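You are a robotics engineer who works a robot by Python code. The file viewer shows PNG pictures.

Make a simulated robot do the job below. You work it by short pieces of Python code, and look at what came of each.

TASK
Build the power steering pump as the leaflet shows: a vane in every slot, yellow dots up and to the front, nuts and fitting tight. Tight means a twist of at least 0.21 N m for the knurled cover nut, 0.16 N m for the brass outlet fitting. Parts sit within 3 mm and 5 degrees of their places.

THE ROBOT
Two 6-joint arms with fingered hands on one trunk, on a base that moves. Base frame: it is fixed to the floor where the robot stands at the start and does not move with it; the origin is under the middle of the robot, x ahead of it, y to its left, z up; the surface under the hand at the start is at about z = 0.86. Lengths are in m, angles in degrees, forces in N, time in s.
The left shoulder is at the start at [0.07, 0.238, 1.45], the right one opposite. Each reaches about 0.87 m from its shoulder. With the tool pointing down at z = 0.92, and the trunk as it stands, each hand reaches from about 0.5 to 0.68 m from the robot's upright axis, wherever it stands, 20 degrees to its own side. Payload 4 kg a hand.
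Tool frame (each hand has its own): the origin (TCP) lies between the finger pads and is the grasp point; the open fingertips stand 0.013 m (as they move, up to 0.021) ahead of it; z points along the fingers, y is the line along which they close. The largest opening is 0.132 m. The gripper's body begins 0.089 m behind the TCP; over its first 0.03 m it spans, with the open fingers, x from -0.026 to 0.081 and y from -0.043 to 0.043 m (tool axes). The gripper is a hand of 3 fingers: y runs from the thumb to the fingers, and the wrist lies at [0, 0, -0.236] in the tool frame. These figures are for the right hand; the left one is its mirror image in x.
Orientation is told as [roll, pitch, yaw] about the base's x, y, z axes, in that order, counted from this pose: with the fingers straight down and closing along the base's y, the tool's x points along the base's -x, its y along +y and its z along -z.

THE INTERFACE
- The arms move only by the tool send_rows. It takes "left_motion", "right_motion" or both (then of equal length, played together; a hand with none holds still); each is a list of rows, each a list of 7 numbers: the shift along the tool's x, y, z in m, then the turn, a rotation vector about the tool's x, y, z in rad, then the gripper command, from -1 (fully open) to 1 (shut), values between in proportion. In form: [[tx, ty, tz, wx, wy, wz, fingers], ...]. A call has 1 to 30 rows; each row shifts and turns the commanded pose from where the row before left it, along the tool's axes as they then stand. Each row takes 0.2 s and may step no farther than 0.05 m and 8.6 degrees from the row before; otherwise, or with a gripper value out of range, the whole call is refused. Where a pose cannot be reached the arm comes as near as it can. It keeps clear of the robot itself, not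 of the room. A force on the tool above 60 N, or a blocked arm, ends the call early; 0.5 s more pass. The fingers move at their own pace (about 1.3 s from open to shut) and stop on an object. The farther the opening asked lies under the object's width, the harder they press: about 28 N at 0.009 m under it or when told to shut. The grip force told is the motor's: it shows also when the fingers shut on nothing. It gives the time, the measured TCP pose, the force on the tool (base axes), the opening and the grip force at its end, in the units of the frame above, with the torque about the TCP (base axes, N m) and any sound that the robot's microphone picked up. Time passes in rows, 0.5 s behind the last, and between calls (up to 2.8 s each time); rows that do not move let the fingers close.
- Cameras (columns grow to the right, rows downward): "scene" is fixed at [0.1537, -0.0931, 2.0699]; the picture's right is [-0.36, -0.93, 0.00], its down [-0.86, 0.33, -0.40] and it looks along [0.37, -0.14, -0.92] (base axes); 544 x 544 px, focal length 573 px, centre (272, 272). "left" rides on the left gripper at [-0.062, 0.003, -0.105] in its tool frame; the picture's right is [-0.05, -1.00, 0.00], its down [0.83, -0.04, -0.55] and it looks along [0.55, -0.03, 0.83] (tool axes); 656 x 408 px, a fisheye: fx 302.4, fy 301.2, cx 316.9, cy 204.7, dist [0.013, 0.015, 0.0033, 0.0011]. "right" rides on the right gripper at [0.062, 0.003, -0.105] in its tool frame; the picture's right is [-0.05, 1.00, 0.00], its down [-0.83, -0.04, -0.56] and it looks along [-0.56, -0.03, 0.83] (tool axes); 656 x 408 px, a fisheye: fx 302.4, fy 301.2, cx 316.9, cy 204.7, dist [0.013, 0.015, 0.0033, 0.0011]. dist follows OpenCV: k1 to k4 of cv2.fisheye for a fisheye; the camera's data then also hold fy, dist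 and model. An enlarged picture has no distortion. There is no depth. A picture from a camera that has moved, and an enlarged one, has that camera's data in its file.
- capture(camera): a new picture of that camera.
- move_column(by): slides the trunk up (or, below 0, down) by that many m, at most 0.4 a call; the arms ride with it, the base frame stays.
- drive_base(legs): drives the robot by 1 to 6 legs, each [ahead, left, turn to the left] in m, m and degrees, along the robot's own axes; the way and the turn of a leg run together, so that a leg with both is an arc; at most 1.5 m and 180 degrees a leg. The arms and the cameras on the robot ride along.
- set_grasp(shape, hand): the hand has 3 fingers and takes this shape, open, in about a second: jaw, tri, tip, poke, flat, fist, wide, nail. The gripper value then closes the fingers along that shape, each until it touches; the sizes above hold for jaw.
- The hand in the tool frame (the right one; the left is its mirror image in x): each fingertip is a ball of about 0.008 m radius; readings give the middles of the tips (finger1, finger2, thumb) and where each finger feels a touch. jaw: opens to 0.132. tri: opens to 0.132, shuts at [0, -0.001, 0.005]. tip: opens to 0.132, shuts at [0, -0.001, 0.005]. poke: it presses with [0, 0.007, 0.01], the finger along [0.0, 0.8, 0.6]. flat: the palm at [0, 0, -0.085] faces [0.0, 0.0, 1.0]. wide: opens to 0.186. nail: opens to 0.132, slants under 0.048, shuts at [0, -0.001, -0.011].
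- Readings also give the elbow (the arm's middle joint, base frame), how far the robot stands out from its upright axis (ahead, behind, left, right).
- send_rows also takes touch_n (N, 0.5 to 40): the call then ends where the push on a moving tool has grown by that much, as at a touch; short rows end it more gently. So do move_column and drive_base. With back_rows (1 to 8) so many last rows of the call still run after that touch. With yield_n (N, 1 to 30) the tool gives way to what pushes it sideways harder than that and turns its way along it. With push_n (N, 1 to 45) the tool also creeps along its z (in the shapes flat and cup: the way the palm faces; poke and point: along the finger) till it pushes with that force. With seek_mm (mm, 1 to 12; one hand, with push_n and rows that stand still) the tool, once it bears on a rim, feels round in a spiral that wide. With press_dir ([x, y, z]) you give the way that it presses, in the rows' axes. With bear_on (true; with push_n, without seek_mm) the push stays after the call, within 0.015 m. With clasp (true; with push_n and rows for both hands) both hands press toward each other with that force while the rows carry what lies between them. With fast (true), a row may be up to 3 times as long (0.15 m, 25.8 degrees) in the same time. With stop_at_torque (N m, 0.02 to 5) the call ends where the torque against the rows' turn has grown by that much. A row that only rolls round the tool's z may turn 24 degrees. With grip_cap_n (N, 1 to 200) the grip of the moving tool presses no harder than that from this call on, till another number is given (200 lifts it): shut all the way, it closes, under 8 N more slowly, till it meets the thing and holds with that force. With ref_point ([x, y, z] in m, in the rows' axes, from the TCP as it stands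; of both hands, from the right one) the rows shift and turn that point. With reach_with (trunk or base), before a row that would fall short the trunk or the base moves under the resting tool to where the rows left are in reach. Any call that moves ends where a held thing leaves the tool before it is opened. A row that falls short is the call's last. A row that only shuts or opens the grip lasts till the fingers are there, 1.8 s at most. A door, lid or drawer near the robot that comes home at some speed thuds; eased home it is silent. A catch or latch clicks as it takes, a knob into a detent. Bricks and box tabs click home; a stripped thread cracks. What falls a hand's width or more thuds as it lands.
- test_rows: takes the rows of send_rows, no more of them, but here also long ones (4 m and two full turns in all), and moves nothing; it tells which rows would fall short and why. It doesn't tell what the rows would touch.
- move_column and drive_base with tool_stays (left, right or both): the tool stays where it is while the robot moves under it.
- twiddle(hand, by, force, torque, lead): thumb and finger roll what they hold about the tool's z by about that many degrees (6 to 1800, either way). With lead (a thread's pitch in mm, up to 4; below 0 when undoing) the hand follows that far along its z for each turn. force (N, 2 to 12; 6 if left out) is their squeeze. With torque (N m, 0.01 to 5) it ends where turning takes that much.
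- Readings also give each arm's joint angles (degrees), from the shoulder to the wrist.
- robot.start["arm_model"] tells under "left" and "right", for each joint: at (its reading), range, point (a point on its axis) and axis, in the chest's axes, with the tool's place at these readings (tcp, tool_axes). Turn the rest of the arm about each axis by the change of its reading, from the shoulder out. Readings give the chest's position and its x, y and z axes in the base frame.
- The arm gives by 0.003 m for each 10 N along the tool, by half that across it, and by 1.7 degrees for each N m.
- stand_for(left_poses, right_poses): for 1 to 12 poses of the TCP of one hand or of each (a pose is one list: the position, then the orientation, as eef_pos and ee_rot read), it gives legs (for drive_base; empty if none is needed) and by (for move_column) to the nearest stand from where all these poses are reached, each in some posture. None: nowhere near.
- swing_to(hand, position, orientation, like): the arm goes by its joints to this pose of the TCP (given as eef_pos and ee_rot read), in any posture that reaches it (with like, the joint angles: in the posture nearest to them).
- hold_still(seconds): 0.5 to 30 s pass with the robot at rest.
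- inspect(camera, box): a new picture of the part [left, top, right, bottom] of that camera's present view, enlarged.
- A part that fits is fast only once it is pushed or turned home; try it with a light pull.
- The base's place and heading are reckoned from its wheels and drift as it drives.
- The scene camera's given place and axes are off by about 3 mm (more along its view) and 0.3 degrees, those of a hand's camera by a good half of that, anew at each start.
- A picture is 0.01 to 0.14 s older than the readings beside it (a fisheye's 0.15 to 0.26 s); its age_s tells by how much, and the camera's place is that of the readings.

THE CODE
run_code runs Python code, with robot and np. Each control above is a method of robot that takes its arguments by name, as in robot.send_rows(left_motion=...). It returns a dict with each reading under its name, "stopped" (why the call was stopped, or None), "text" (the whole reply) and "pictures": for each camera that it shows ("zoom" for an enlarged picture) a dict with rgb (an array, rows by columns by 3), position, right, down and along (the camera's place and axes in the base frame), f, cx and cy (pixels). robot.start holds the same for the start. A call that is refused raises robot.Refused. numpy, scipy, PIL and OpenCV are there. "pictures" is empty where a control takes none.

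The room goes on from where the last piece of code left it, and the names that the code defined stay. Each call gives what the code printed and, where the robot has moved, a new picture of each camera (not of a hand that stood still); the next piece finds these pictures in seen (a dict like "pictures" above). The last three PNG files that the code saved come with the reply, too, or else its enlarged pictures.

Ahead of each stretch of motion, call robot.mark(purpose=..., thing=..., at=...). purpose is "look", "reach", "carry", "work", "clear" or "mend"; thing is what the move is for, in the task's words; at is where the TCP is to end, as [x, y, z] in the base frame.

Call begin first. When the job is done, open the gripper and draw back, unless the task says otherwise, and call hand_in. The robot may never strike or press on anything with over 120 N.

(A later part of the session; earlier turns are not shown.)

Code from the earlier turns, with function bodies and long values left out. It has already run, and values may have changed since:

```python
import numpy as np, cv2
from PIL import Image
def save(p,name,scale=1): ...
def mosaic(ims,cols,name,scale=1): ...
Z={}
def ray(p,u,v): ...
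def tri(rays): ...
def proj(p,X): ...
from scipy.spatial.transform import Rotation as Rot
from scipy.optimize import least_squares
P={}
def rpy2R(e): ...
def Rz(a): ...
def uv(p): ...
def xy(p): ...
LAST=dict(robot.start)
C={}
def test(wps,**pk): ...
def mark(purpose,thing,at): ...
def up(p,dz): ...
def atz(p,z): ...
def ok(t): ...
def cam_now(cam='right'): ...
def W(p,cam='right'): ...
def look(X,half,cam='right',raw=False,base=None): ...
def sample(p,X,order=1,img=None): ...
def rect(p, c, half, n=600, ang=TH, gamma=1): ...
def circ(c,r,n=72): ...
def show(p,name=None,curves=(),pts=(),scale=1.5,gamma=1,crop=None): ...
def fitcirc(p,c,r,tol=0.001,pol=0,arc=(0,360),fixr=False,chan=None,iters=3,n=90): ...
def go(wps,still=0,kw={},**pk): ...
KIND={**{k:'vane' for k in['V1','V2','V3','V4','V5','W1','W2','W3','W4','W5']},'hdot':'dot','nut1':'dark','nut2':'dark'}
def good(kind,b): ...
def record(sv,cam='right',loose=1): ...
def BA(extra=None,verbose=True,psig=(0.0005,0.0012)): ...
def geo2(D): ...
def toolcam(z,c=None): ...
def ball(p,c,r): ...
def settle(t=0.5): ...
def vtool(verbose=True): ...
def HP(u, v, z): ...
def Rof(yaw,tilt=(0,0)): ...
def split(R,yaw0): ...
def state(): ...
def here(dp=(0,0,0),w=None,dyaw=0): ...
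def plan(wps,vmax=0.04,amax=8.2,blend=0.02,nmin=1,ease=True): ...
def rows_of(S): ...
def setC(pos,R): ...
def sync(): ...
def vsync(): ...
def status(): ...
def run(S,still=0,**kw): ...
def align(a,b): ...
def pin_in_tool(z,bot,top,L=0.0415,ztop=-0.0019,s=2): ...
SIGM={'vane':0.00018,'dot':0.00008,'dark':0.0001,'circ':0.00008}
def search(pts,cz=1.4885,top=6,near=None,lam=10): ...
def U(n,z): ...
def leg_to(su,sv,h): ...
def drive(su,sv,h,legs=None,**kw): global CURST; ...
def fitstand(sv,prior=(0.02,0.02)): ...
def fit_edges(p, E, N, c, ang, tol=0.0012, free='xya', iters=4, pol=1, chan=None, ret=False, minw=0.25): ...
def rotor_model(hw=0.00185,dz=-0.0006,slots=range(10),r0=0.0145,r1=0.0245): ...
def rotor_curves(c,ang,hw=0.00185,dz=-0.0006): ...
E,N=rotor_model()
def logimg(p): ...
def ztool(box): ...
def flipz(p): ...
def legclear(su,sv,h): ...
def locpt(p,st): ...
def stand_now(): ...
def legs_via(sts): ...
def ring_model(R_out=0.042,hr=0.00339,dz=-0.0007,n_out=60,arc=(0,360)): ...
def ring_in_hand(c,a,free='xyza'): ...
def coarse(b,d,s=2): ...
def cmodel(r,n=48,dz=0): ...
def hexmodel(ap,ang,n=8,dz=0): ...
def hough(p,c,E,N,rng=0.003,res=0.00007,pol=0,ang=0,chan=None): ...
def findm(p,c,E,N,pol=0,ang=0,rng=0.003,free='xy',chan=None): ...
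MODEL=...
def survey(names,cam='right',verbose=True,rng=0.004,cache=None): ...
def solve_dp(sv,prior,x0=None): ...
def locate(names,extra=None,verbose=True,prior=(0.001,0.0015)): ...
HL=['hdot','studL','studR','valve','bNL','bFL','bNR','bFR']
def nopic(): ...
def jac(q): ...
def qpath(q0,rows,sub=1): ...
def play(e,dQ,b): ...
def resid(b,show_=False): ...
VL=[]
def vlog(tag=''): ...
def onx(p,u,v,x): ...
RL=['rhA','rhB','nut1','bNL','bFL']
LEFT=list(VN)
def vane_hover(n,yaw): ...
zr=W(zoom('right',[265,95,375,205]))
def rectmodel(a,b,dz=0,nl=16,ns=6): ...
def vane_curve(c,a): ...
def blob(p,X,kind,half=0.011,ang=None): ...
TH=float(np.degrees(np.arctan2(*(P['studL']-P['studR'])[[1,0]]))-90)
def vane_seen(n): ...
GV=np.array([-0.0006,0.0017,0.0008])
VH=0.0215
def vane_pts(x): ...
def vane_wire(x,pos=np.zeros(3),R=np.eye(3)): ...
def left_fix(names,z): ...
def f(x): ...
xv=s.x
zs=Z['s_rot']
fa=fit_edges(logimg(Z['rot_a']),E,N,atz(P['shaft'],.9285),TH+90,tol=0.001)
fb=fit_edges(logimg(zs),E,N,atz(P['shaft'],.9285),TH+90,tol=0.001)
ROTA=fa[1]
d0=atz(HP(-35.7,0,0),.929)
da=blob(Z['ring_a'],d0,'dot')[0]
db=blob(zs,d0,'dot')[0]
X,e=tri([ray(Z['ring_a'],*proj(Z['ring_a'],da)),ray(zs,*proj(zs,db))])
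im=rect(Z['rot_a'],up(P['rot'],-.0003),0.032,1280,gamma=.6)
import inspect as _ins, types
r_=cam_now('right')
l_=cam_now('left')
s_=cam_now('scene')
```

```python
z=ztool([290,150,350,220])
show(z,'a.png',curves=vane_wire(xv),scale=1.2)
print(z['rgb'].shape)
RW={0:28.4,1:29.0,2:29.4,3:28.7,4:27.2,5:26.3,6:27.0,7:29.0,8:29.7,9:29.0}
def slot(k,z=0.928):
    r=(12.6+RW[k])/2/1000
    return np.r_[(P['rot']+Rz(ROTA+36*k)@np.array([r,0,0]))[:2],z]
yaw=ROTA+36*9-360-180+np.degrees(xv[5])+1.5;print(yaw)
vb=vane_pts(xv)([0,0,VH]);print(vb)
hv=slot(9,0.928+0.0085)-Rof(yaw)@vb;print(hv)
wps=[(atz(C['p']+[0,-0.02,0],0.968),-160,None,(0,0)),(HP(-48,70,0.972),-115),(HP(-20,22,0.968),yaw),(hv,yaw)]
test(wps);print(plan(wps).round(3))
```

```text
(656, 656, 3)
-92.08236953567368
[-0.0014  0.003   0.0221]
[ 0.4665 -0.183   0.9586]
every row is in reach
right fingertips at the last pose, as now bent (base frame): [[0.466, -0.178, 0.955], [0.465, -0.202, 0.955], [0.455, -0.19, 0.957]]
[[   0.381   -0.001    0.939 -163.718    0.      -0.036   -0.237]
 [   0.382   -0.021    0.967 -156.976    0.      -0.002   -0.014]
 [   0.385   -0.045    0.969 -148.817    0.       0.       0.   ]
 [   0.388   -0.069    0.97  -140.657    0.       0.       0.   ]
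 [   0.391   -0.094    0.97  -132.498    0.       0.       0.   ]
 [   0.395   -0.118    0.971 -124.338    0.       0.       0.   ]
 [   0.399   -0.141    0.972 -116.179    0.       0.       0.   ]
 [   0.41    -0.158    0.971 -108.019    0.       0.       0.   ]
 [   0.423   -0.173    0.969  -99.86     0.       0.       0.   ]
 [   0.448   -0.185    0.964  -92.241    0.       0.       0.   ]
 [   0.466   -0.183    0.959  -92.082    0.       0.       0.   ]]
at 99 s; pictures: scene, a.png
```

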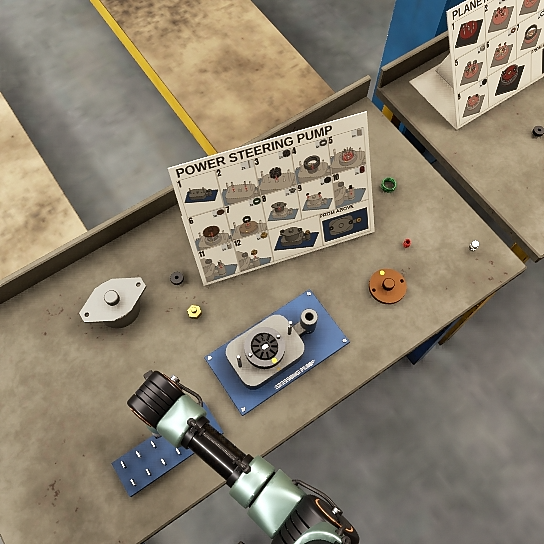

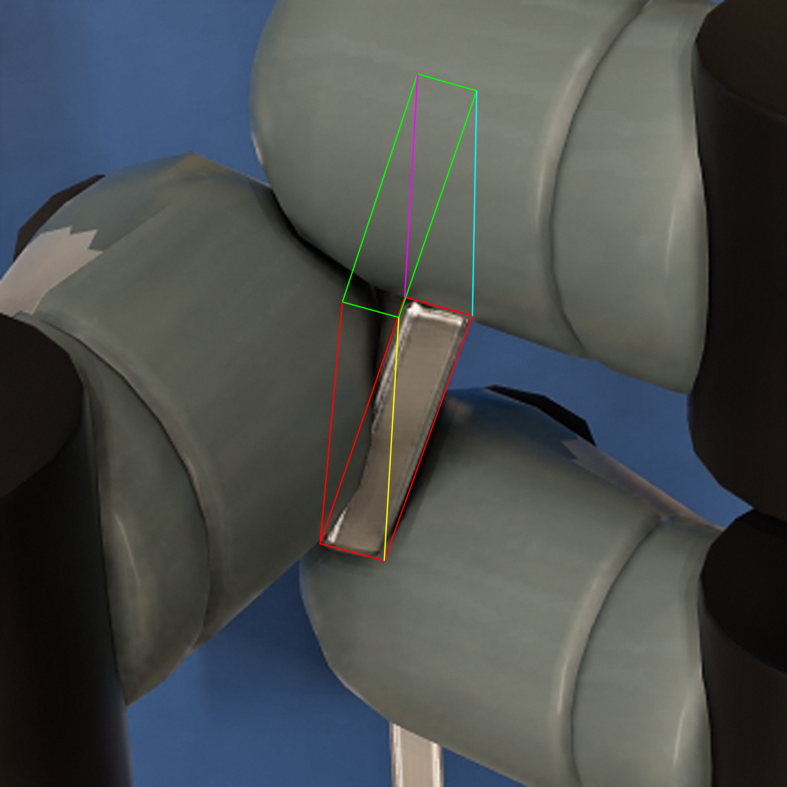

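```python
LEFT.remove('V1')
mark('carry','vane',hv)
go(wps,still=2)
locate(HL+['rdot2']);pos,R=vlog('v1 hover')
z=ztool([290,150,350,220])
show(z,'a.png',curves=vane_wire(xv),scale=1.2)
zl=look(slot(9,0.935),0.03,'left',raw=True)
zl=left_fix(['hdot','rdot2','studL','valve','bNL','bFL','nut1','fit'],zl)
show(zl,'b.png',curves=vane_wire(xv,pos,R),scale=1.2)
zr=look(P['rot'],0.045);show(zr,'c.png',curves=rotor_curves(P['rot'],ROTA)+vane_wire(xv,pos,R),scale=1.4)
```

```text
t 102.3 stop: None | pos [0.4611, -0.1898, 0.9594] rot [0.0, -0.3, -93.3] F [1.5, 0.3, 0.2] T [0.01, 0.03, 0.0] w 0.0 gf 6.2 q [1.9, 45.2, 0.0, 75.6, 45.4, -81.8, 22.9]
    right_touch: [-, [-0.0067, 0.0016, 0.0041], [-0.0022, -0.0008, 0.0039]]
    right joints allow a turn about the tool's z of: [150.0, -190.0]
    meanF [0.08, -0.2, 0.08]
   world [ 0.4664 -0.1826  0.9594] yaw -92.08 tilt [-0.3   0.01] | meas-cmd mm [-0.02  0.35  0.77] dyaw -0.00 dtilt [-0.3   0.01]
   locate {'studL': 0.1, 'studR': 0.7, 'bNL': 0.6, 'bNR': 0.1} DP [ 0.83  0.53  0.38 -0.49  0.14 -2.4 ]
   vision tool [ 0.467  -0.1829  0.9574] [ -0.01  -0.25 -91.98] vis-cmd mm [ 0.56  0.04 -1.19]
Traceback (most recent call last):
  File "code84", line 8, in <module>
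    zl=left_fix(['hdot','rdot2','studL','valve','bNL','bFL','nut1','fit'],zl)
  File "code77", line 10, in left_fix
    svl=survey(names,cam='left',verbose=False)
  File "code63", line 13, in survey
    z=look(P[n],0.014 if KIND[n]!='model' else max(0.012,np.abs(MODEL[n][0]).max()+.006),cam,raw=True,base=b)
                         ~~~~^^^
KeyError: 'fit'
at 102 s; pictures: scene, right, a.png
```

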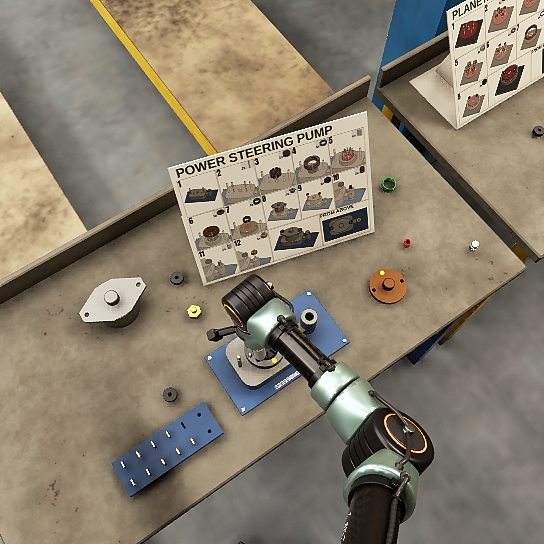

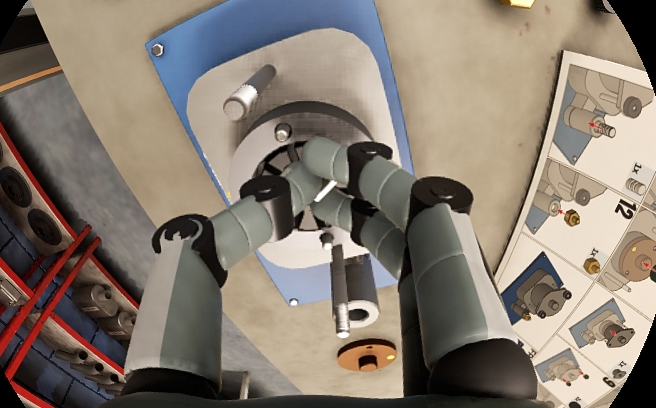

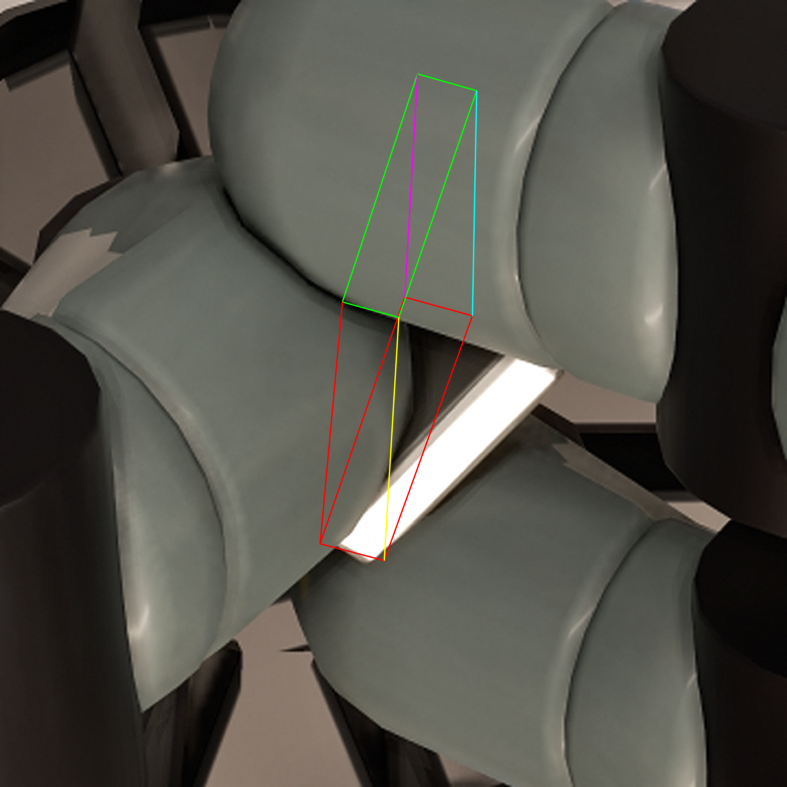

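```python
print(KIND.keys())
z=ztool([305,170,345,210]);show(z,'a.png',scale=1.2,gamma=1.3)
zl=look(slot(9,0.942),0.03,'left',raw=True)
zl=left_fix(['hdot','rdot2','studL','valve','bNL','bFL','nut1'],zl)
show(zl,'b.png',scale=1.2);show(zl,'c.png',curves=vane_wire(xv,pos,R),scale=1.2)
print(zl['position'],LAST['right_fingertips'])
```

```text
dict_keys(['V1', 'V2', 'V3', 'V4', 'V5', 'W1', 'W2', 'W3', 'W4', 'W5', 'hdot', 'nut1', 'nut2', 'holeL', 'holeR', 'valve', 'studL', 'studR', 'pdot', 'bNL', 'bFL', 'bNR', 'bFR', 'rhA', 'rhB', 'rdot2'])
   left fix ['hdot', 'rdot2', 'studL', 'nut1'] [ 1.58 -0.24  0.96  0.38 -0.14 -1.19] 1.2
[0.3674 0.5303 1.2602] [[0.0123, 0.0036, 0.0047], [-0.0119, 0.0049, 0.0052], [-0.0003, -0.006, 0.0029]]
at 102 s; pictures: a.png, b.png, c.png
```

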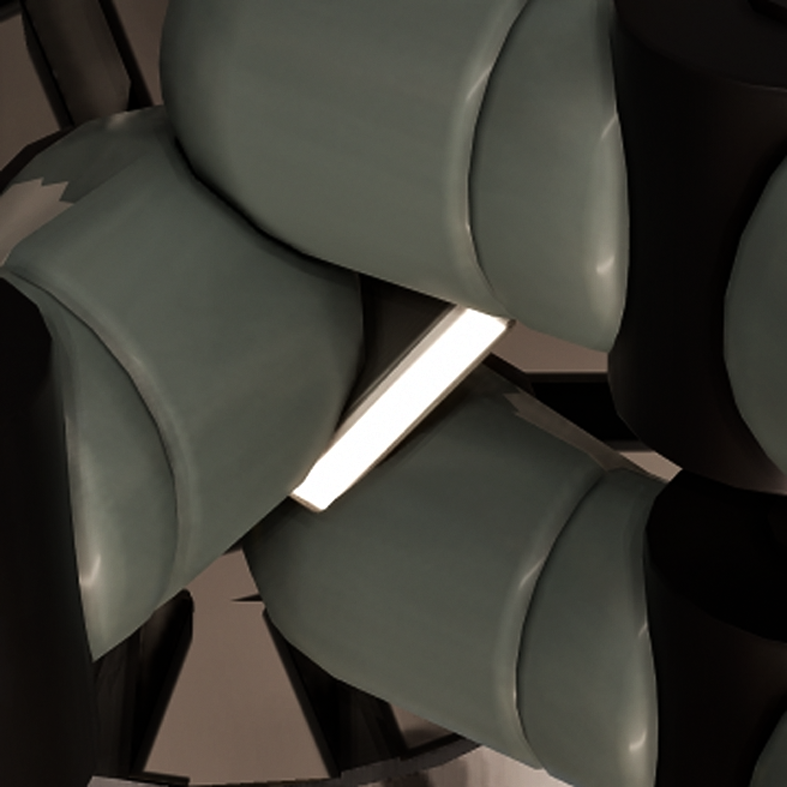

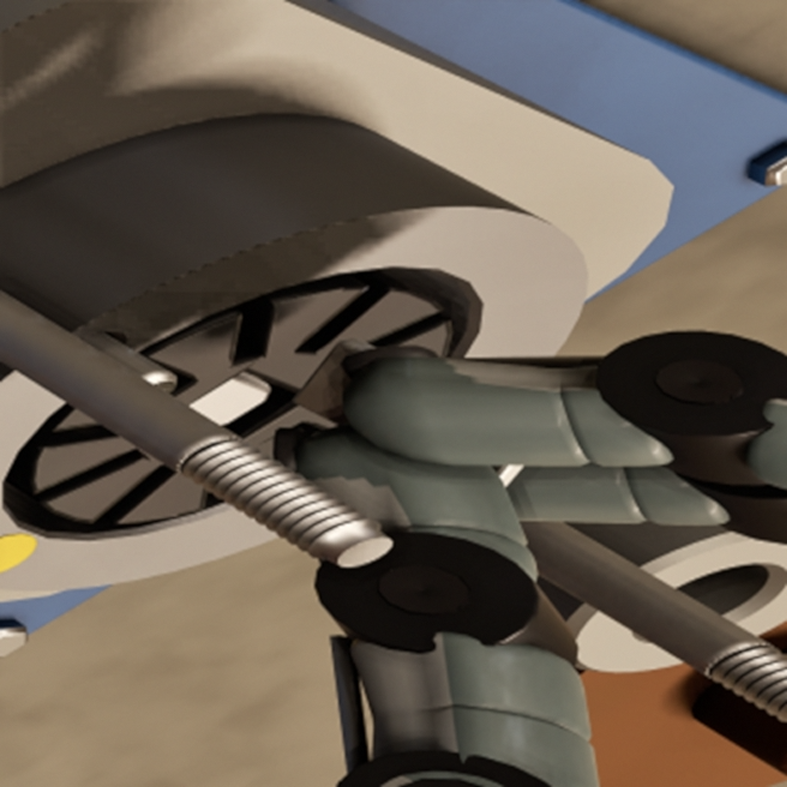

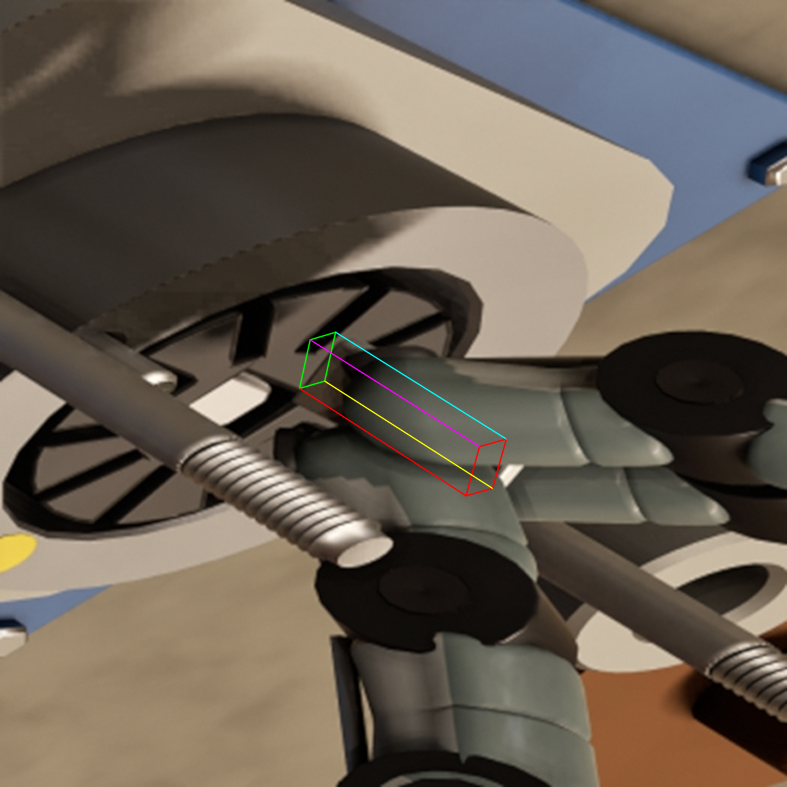

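```python
zl0=look(slot(9,0.945),0.016,'left',raw=True)
zl=left_fix(['hdot','rdot2','studL','valve','bNL','bFL','nut1'],zl0)
show(zl,'b.png',scale=1.5,gamma=0.6)
z=ztool([312,178,340,206]);show(z,'a.png',scale=1.5,gamma=0.6)
print(zl['rgb'].shape,z['rgb'].shape)
```

```text
left fix ['hdot', 'rdot2', 'studL', 'nut1'] [ 1.58 -0.24  0.9   0.33 -0.21 -1.23] 1.2
(656, 656, 3) (656, 656, 3)
at 102 s; pictures: b.png, a.png
```

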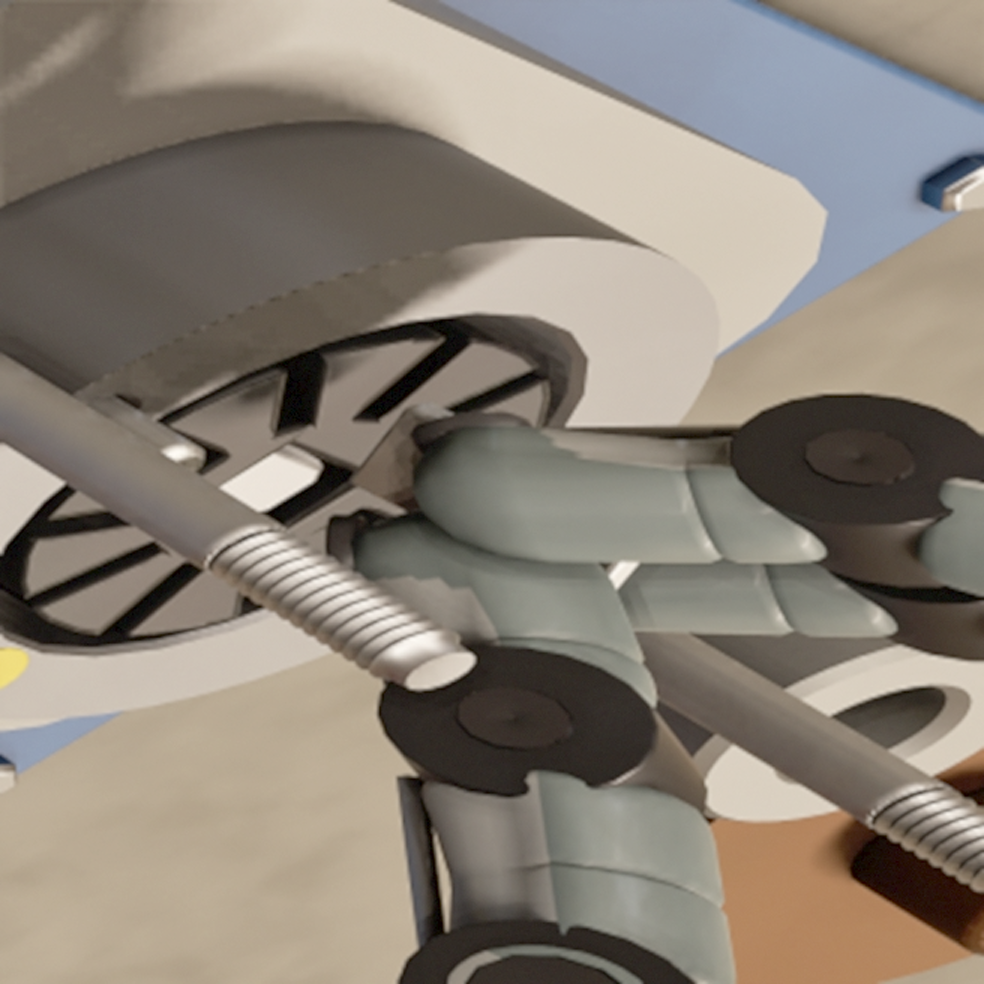

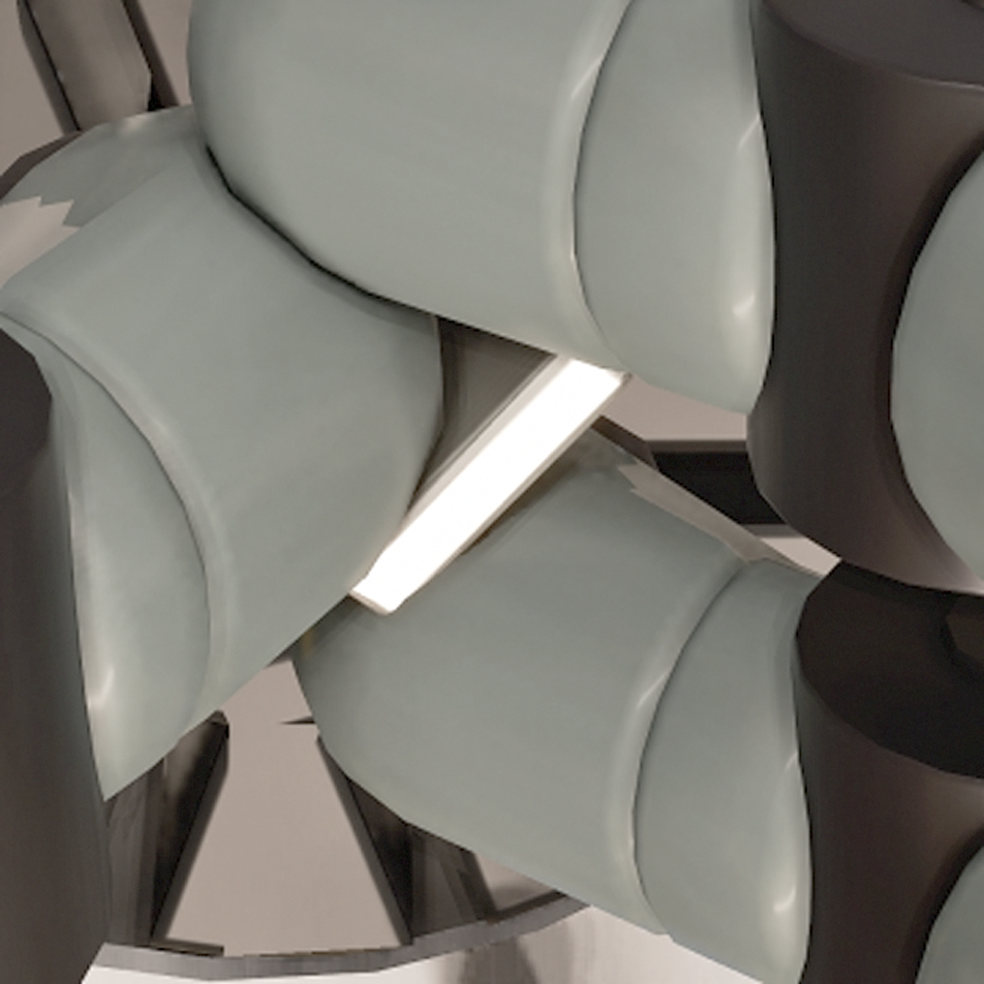

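```python
a_,b_=.0064,.00145
def fitvane(x0,pr,lr,pl=(),ll=(),zr=None,zl=None,pos=None,R=None,s=1.5,sl=1.5,prior=(.002,.002,.0007,.1,.1,1)):
    def lineres(p,A,B,q):
        a,b=proj(p,A),proj(p,B);d=(b-a)/np.linalg.norm(b-a);e=q-a;return d[0]*e[1]-d[1]*e[0]
    def f(y):
        x=y[:6];T=vane_pts(x);o=list((x-x0)/np.array(prior))+list(y[6:]/[.0003,.0003,.0006])
        for X,q in pr: o+=list((proj(zr,T(X))-np.array(q)/s)/1.5)
        for (A,B),q in lr: o.append(lineres(zr,T(A),T(B),np.array(q)/s)/1.5)
        if zl is not None:
            Tw=lambda X:R@T(X)+pos+y[6:]
            for X,q in pl: o+=list((proj(zl,Tw(X))-np.array(q)/sl)/1.5)
            for (A,B),q in ll: o.append(lineres(zl,Tw(A),Tw(B),np.array(q)/sl)/1.5)
        return np.array(o)
    r=least_squares(f,np.r_[x0,0,0,0],x_scale=[.001]*3+[.05]*3+[.001]*3)
    x=r.x[:6];T=vane_pts(x);Rv=Rot.from_rotvec(x[3:]).as_matrix()
    print('top',(x[:3]*1000).round(2),'bot',(T([0,0,VH])*1000).round(2),'yaw %.1f'%np.degrees(np.arctan2(Rv[1,0],Rv[0,0])),'axis',np.degrees(Rv[:2,2]).round(1),'dpos',(r.x[6:]*1000).round(2),'res',r.fun[9:].round(1))
    return x,r.x[6:]
c=lambda i,j,k:[i*a_,j*b_,.0003 if k==0 else VH-.0003]
x0=np.r_[-0.003,0.003,0.0007,0,0,np.radians(42)]
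xv2,dpos=fitvane(x0,[(c(-1,1,0),(386,616)),(c(1,1,0),(632,376))],[((c(-1,-1,0),c(1,-1,0)),(555,355)),((c(-1,-1,0),c(1,-1,0)),(415,505)),((c(-1,-1,0),c(-1,1,0)),(349,595))],
  [(c(-1,-1,1),(352,482)),(c(1,-1,1),(408,410))],[((c(-1,-1,1),c(-1,-1,0)),(400,506)),((c(-1,-1,0),c(1,-1,0)),(612,573))],z,zl,pos,R)
show(zl,'b.png',scale=1.5,gamma=0.6,curves=vane_wire(xv2,pos+dpos,R)+rotor_curves(P['rot'],ROTA));show(z,'a.png',scale=1.5,gamma=0.6,curves=vane_wire(xv2))
```

```text
top [-3.12  4.03  0.73] bot [-1.08  2.27 22.06] yaw 42.5 axis [ 5.4 -4.7] dpos [ 0.21 -0.12  1.1 ] res [ 2.3  2.4  1.6  0.8  1.2  3.6 -0.5 -2.3 -0.5  1.5 -1.6 -1.3 -1. ]
at 102 s; pictures: b.png, a.png
```

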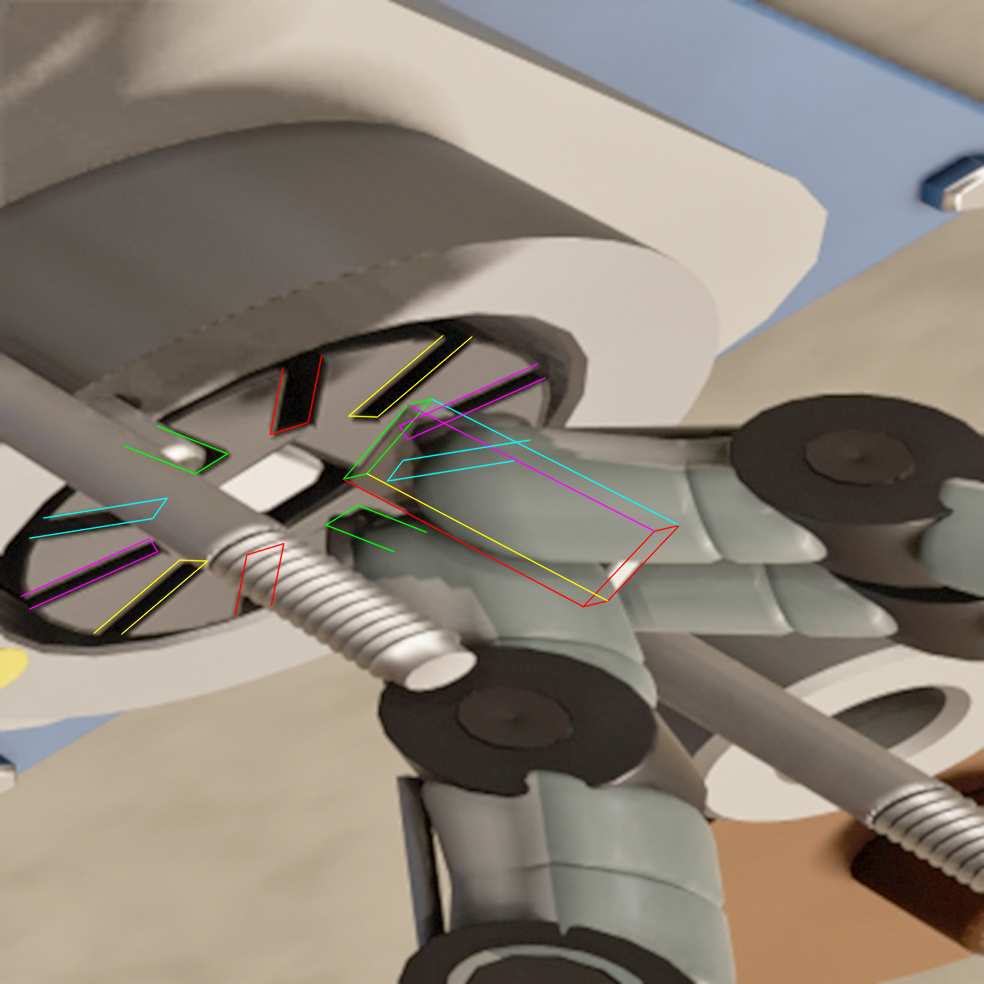

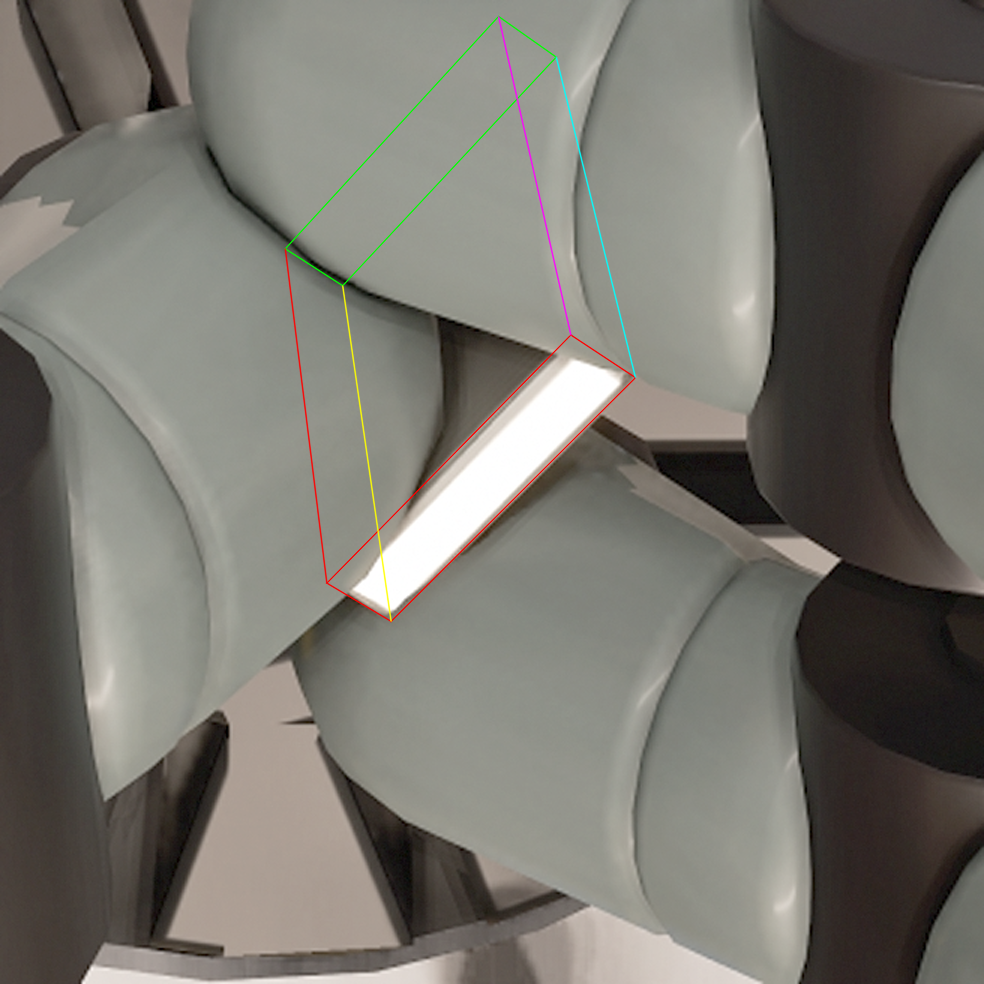

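```python
def vane_target(x,k,h,flip=0,dr=0):
    # tool pose that puts the vane's bottom h above the rotor top, over slot k; vane +x along phi+180*flip
    Rv=Rot.from_rotvec(x[3:]).as_matrix();Rw=rpy2R([0,0,ROTA+36*k+180*flip-180])
    Rt=Rw@Rv.T;B=slot(k,0.928+h)+Rz(ROTA+36*k)@np.array([dr,0,0])
    p=B-Rt@vane_pts(x)([0,0,VH]);y,t=split(Rt,C['yaw']);return (p,y,None,t)
def vane_err(x,k,pos,R):
    T=vane_pts(x);Rv=R@Rot.from_rotvec(x[3:]).as_matrix();Q=Rz(-(ROTA+36*k))
    b=Q@(R@T([0,0,VH])+pos-slot(k));ax=Q@Rv[:,2];d=Q@Rv[:,0]
    print('   slot %d: bottom (radial,across,up) mm'%k,(b*1000).round(2),'lean deg',np.degrees(ax[:2]).round(1),'yaw err %.1f'%np.degrees(np.arctan(d[1]/d[0])))
xe=xv2.copy();xe[5]+=np.radians(1.5)
wp=vane_target(xe,8,0.004);print(wp)
mark('carry','vane',wp[0])
go([wp],still=2,amax=6)
locate(HL+['rdot2']);pos,R=vlog('v1 hover2')
z=ztool([312,178,340,206]);show(z,'a.png',scale=1.5,gamma=0.6,curves=vane_wire(xv2))
zl0=look(slot(8,0.94),0.016,'left',raw=True)
zl=left_fix(['hdot','rdot2','studL','valve','bNL','bFL','nut1'],zl0)
show(zl,'b.png',scale=1.5,gamma=0.6);show(zl,'c.png',scale=1.5,gamma=0.6,curves=vane_wire(xv2,pos,R)+rotor_curves(P['rot'],ROTA))
vane_err(xv2,8,pos,R);print(LAST['right_fingertips'])
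```

```text
(array([ 0.4763, -0.1885,  0.9536]), np.float64(-104.85731417515902), None, array([-6.5062, -3.0576]))
t 103.6 stop: None | pos [0.4693, -0.1946, 0.9567] rot [4.5, -5.4, -106.4] F [0.3, 0.4, 0.0] T [-0.01, 0.0, 0.01] w 0.0 gf 7.0 q [2.9, 42.3, 0.0, 76.5, 35.5, -82.5, 37.8]
    right_touch: [-, [-0.0065, 0.0012, 0.0042], [-0.002, -0.0017, 0.0039]]
    right joints allow a turn about the tool's z of: [130.0, -210.0]
    meanF [-0.09, 0.05, 0.26]
   world [ 0.4747 -0.1872  0.9567] yaw -104.97 tilt [-6.38 -2.94] | meas-cmd mm [-1.55  1.3   3.1 ] dyaw -0.11 dtilt [0.13 0.12]
   locate {'studR': 0.1, 'bNL': 0.1} DP [-0.26 -0.44 -0.11  0.16 -0.07  0.55]
   vision tool [ 0.4756 -0.1883  0.9546] [   4.42   -5.32 -105.11] vis-cmd mm [-0.68  0.22  0.96]
   left fix ['hdot', 'rdot2', 'nut1'] [ 1.54  0.14  1.23  0.75 -0.11 -1.17] 1.2
   slot 8: bottom (radial,across,up) mm [-0.51  0.66  4.93] lean deg [-0.1  0.3] yaw err 1.4
[[0.0123, 0.0036, 0.0047], [-0.0119, 0.0049, 0.0052], [-0.0003, -0.006, 0.0029]]
at 104 s; pictures: scene, right, a.png, b.png, c.png
```

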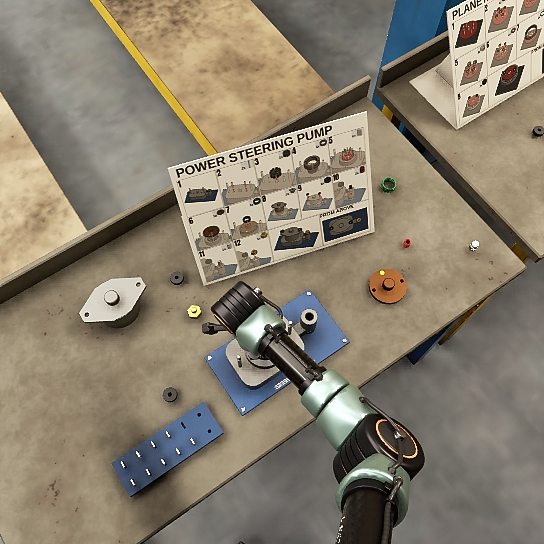

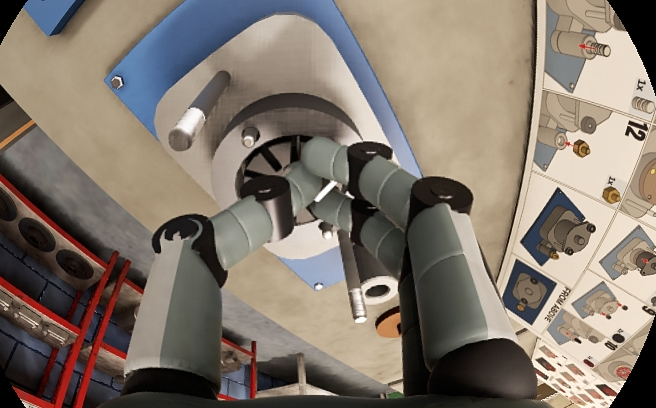

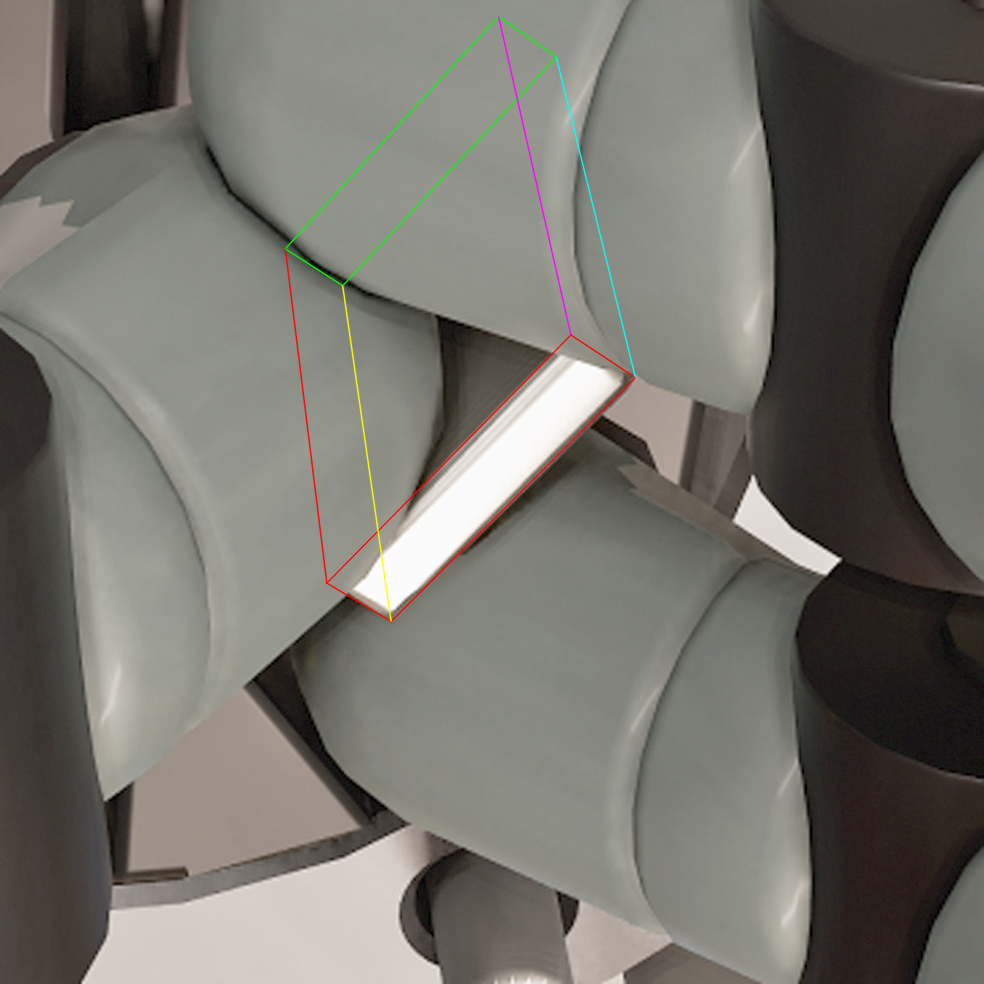

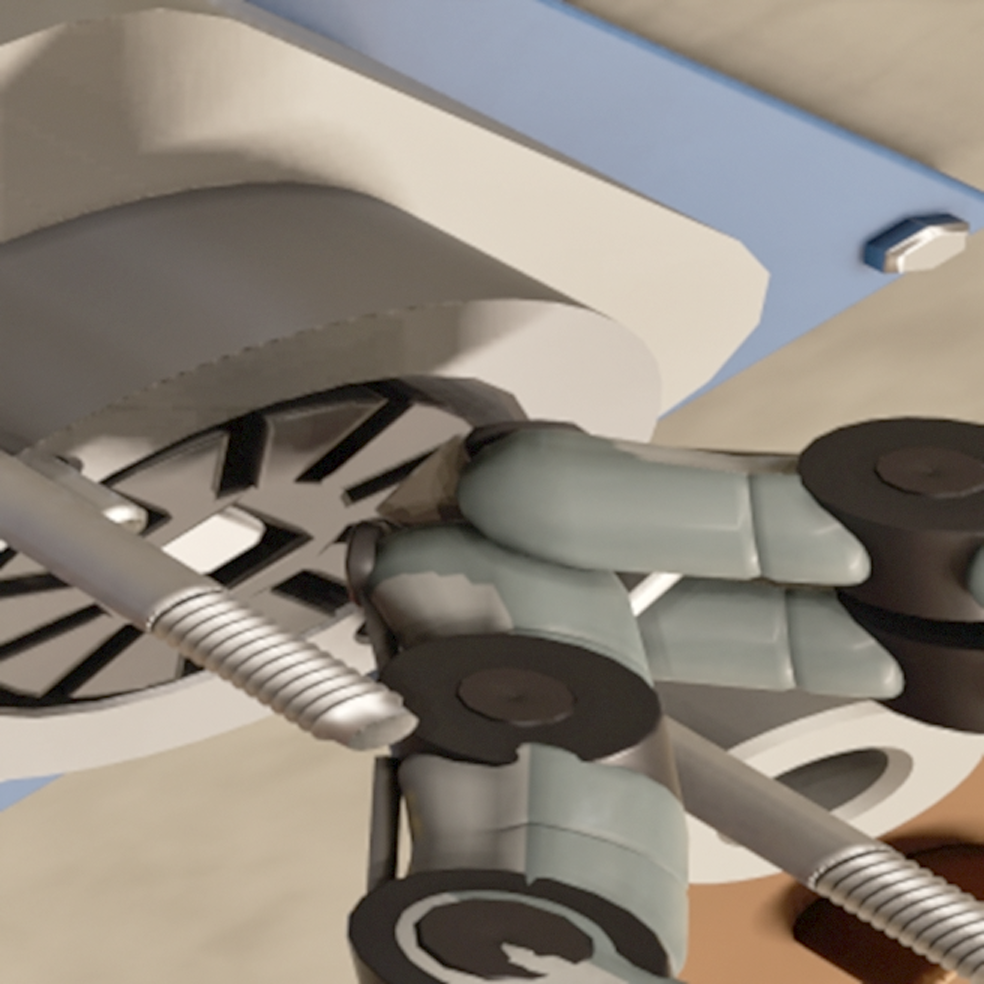

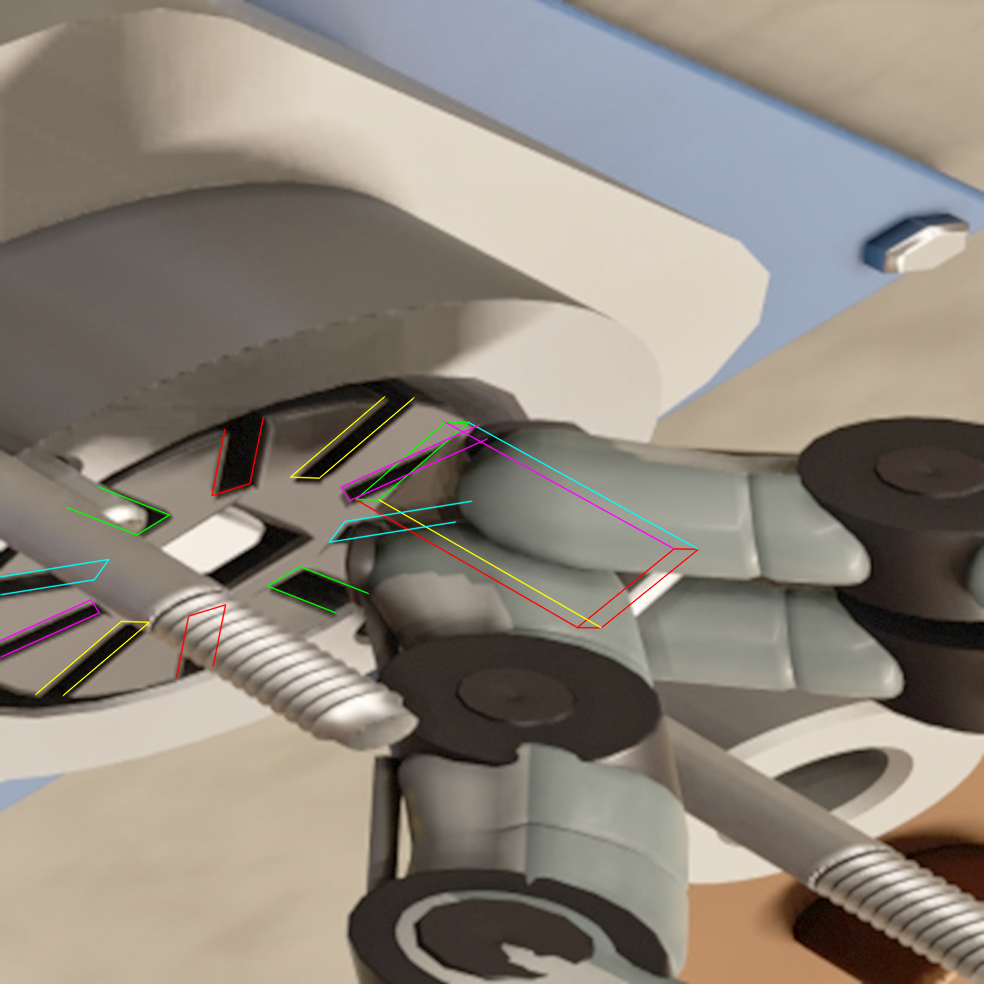

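```python
sv=survey(HL+['rdot2','pdot'],rng=0.002)
zr=look(HP(0,0,0.935),0.06)
cs=rotor_curves(P['rot'],ROTA)+[circ(P['rot'],0.042),circ(P['studL'],0.003),circ(P['studR'],0.003),circ(HP(0,34.5,0.9363),0.002),circ(HP(0,-34.5,0.9363),0.002)]
show(zr,'c.png',curves=cs,scale=1.6,gamma=0.7)
z1=look(P['studL'],0.012);z2=look(P['valve'],0.02)
mosaic([show(z1,curves=[circ(P['studL'],0.003)],scale=1),show(z2,curves=[circ(P['valve'],0.0093)],scale=1)],2,'d.png')
print({k:(np.hypot(*MODEL[k][0][0,:2]).round(4),len(MODEL[k]),MODEL[k][2:]) for k in MODEL},SIGM)
print([ (v['tag'],(v['err']*1000).round(1)) for v in VL])
```

```text
studL off [ 0.17 -0.11] dims [0.27 0.79] ang 0.0 REJ
   studR off [0.01 0.  ] dims [0.68 1.  ] ang 0.0 
   valve off [-0.22  0.23] dims [0.24 0.72] ang 0.0 REJ
   bNL off [-0.03 -0.  ] dims [0.39 0.79] ang 0.0 
   bNR off [-0.11  0.13] dims [0.31 0.75] ang 0.0 
   bFR off [-0.2  -0.36] dims [0.11 0.58] ang 0.0 REJ
{'studL': (np.float64(0.003), 2, ()), 'studR': (np.float64(0.003), 2, ()), 'valve': (np.float64(0.0168), 2, ()), 'holeL': (np.float64(0.0041), 2, ()), 'holeR': (np.float64(0.0041), 2, ()), 'bNL': (np.float64(0.0036), 2, ()), 'bFL': (np.float64(0.0036), 2, ()), 'bNR': (np.float64(0.0036), 2, ()), 'bFR': (np.float64(0.0036), 2, ())} {'vane': 0.00012, 'dot': 8e-05, 'dark': 0.0001, 'circ': 8e-05, 'model': 0.0001}
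[('', array([ 0.4, -0.5, -0.3])), ('', array([ 0.5,  0.6, -0.1])), ('', array([ 1.2, -1.1,  0.2])), ('', array([-0.1, -0.6,  0. ])), ('v1 hover', array([ 0.6,  0. , -1.2])), ('v1 hover2', array([-0.7,  0.2,  1. ]))]
at 104 s; pictures: c.png, d.png
```

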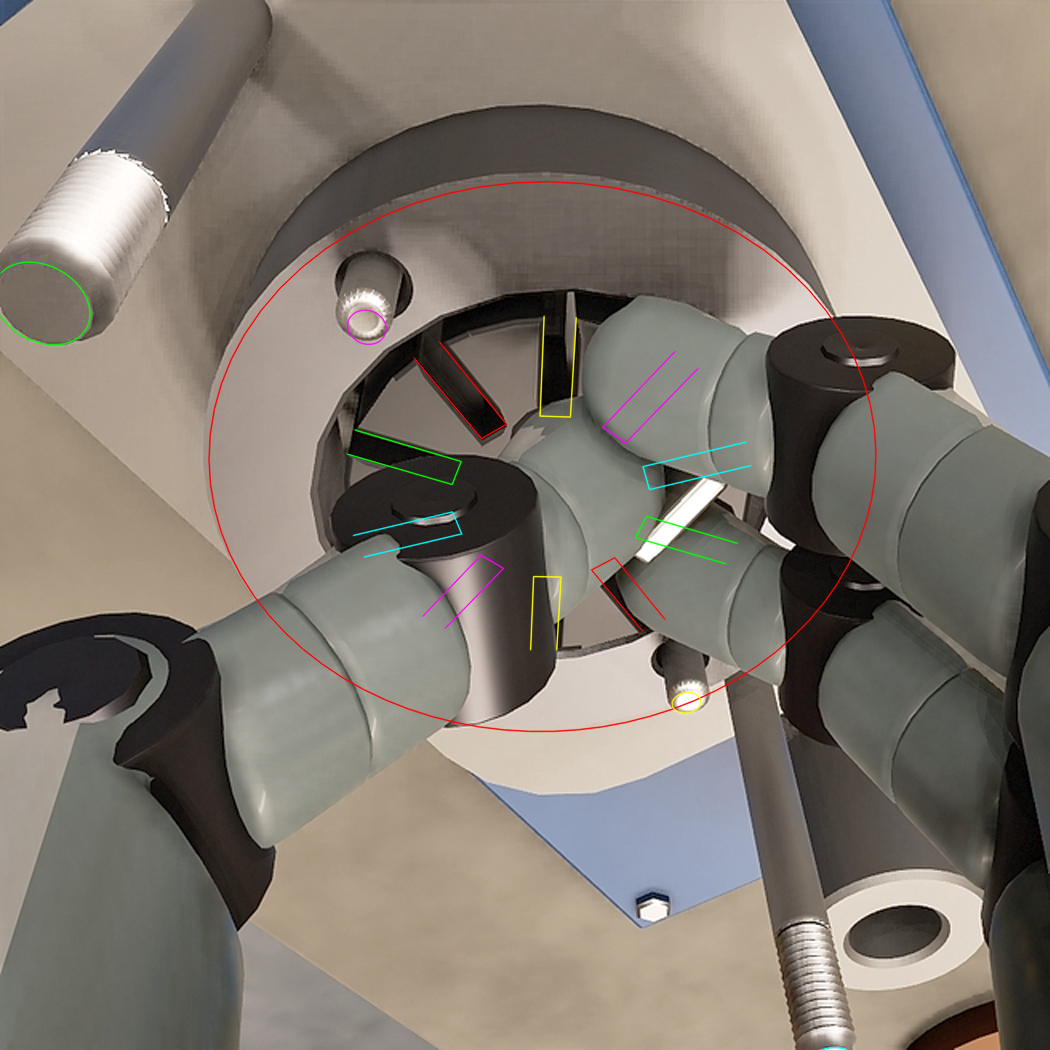

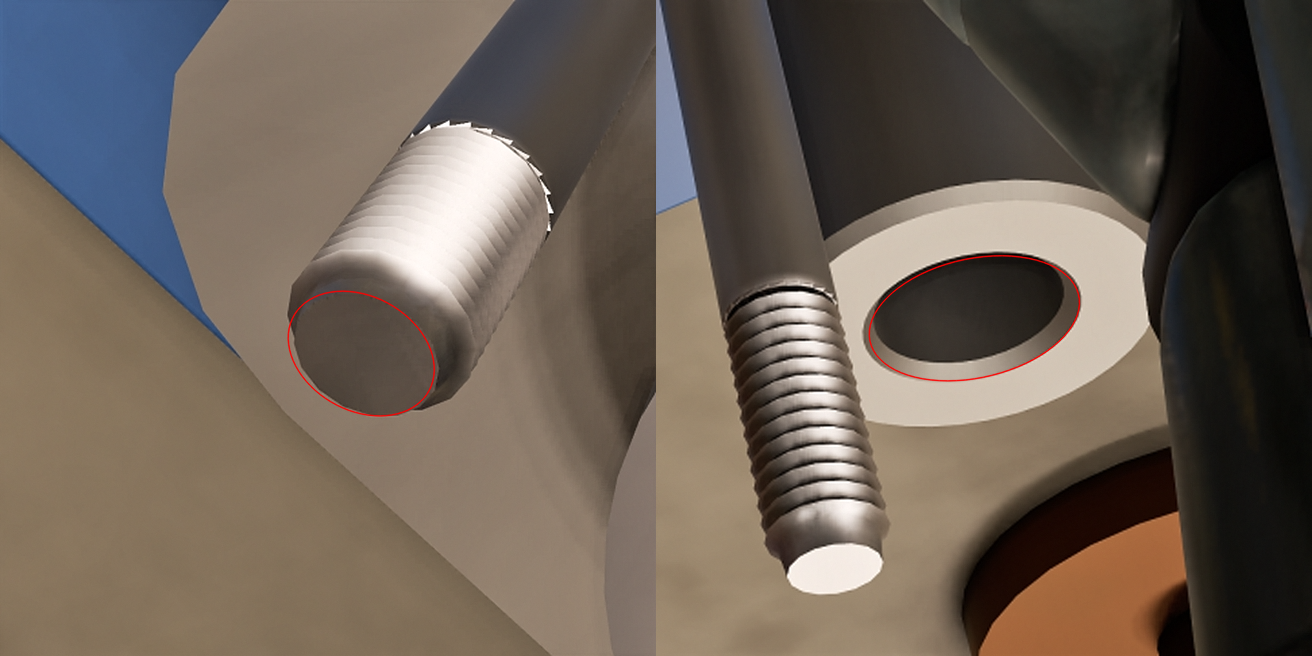

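```python
src=_ins.getsource(survey).replace("g=fr>0.6 and sc1>0.3","g=(fr>0.6 and sc1>0.3) or (fr>0.68 and sc1>0.2)")
exec(src)
locate(HL+['rdot2']);pos,R=vsync()
x0=np.r_[-0.003,0.004,0.0,-0.11,-0.0,np.radians(42)]
xv3,dpos=fitvane(x0,[(c(-1,1,0),(389,617)),(c(1,1,0),(633,376))],[((c(-1,-1,0),c(1,-1,0)),(550,355)),((c(-1,-1,0),c(1,-1,0)),(412,500)),((c(-1,-1,0),c(-1,1,0)),(349,595))],
  [(c(-1,-1,1),(376,511)),(c(1,-1,1),(455,437))],[((c(-1,-1,0),c(1,-1,0)),(643,583)),((c(-1,1,0),c(1,1,0)),(660,597))],z,zl,pos,R,prior=(.002,.002,.003,.2,.2,1))
show(zl,'b.png',scale=1.5,gamma=0.6,curves=vane_wire(xv3,pos+dpos,R));show(z,'a.png',scale=1.5,gamma=0.6,curves=vane_wire(xv3))
vane_err(xv3,8,pos,R);vane_err(xv3,8,pos+dpos,R)
```

```text
locate {'studL': 0.5, 'studR': 0.5, 'valve': 0.9, 'bNL': 0.4, 'bNR': 0.4} DP [-0.49 -0.5  -0.29 -0.01  1.29  0.37]
   vision tool [ 0.4756 -0.1882  0.9547] [   4.48   -5.34 -105.06] vis-cmd mm [-0.03  0.16  0.1 ]
top [-3.49  4.04  1.51] bot [-2.64  2.67 22.95] yaw 42.9 axis [ 2.3 -3.7] dpos [-0.1  -0.18  1.35] res [ 0.9  2.3  1.1 -0.1  0.8  1.8 -0.  -2.   0.6  1.5 -1.8 -1.   0.8]
   slot 8: bottom (radial,across,up) mm [-1.3  -0.68  4.34] lean deg [-1.7 -2.7] yaw err 0.9
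   slot 8: bottom (radial,across,up) mm [-1.48 -0.78  5.69] lean deg [-1.7 -2.7] yaw err 0.9
at 104 s; pictures: b.png, a.png
```

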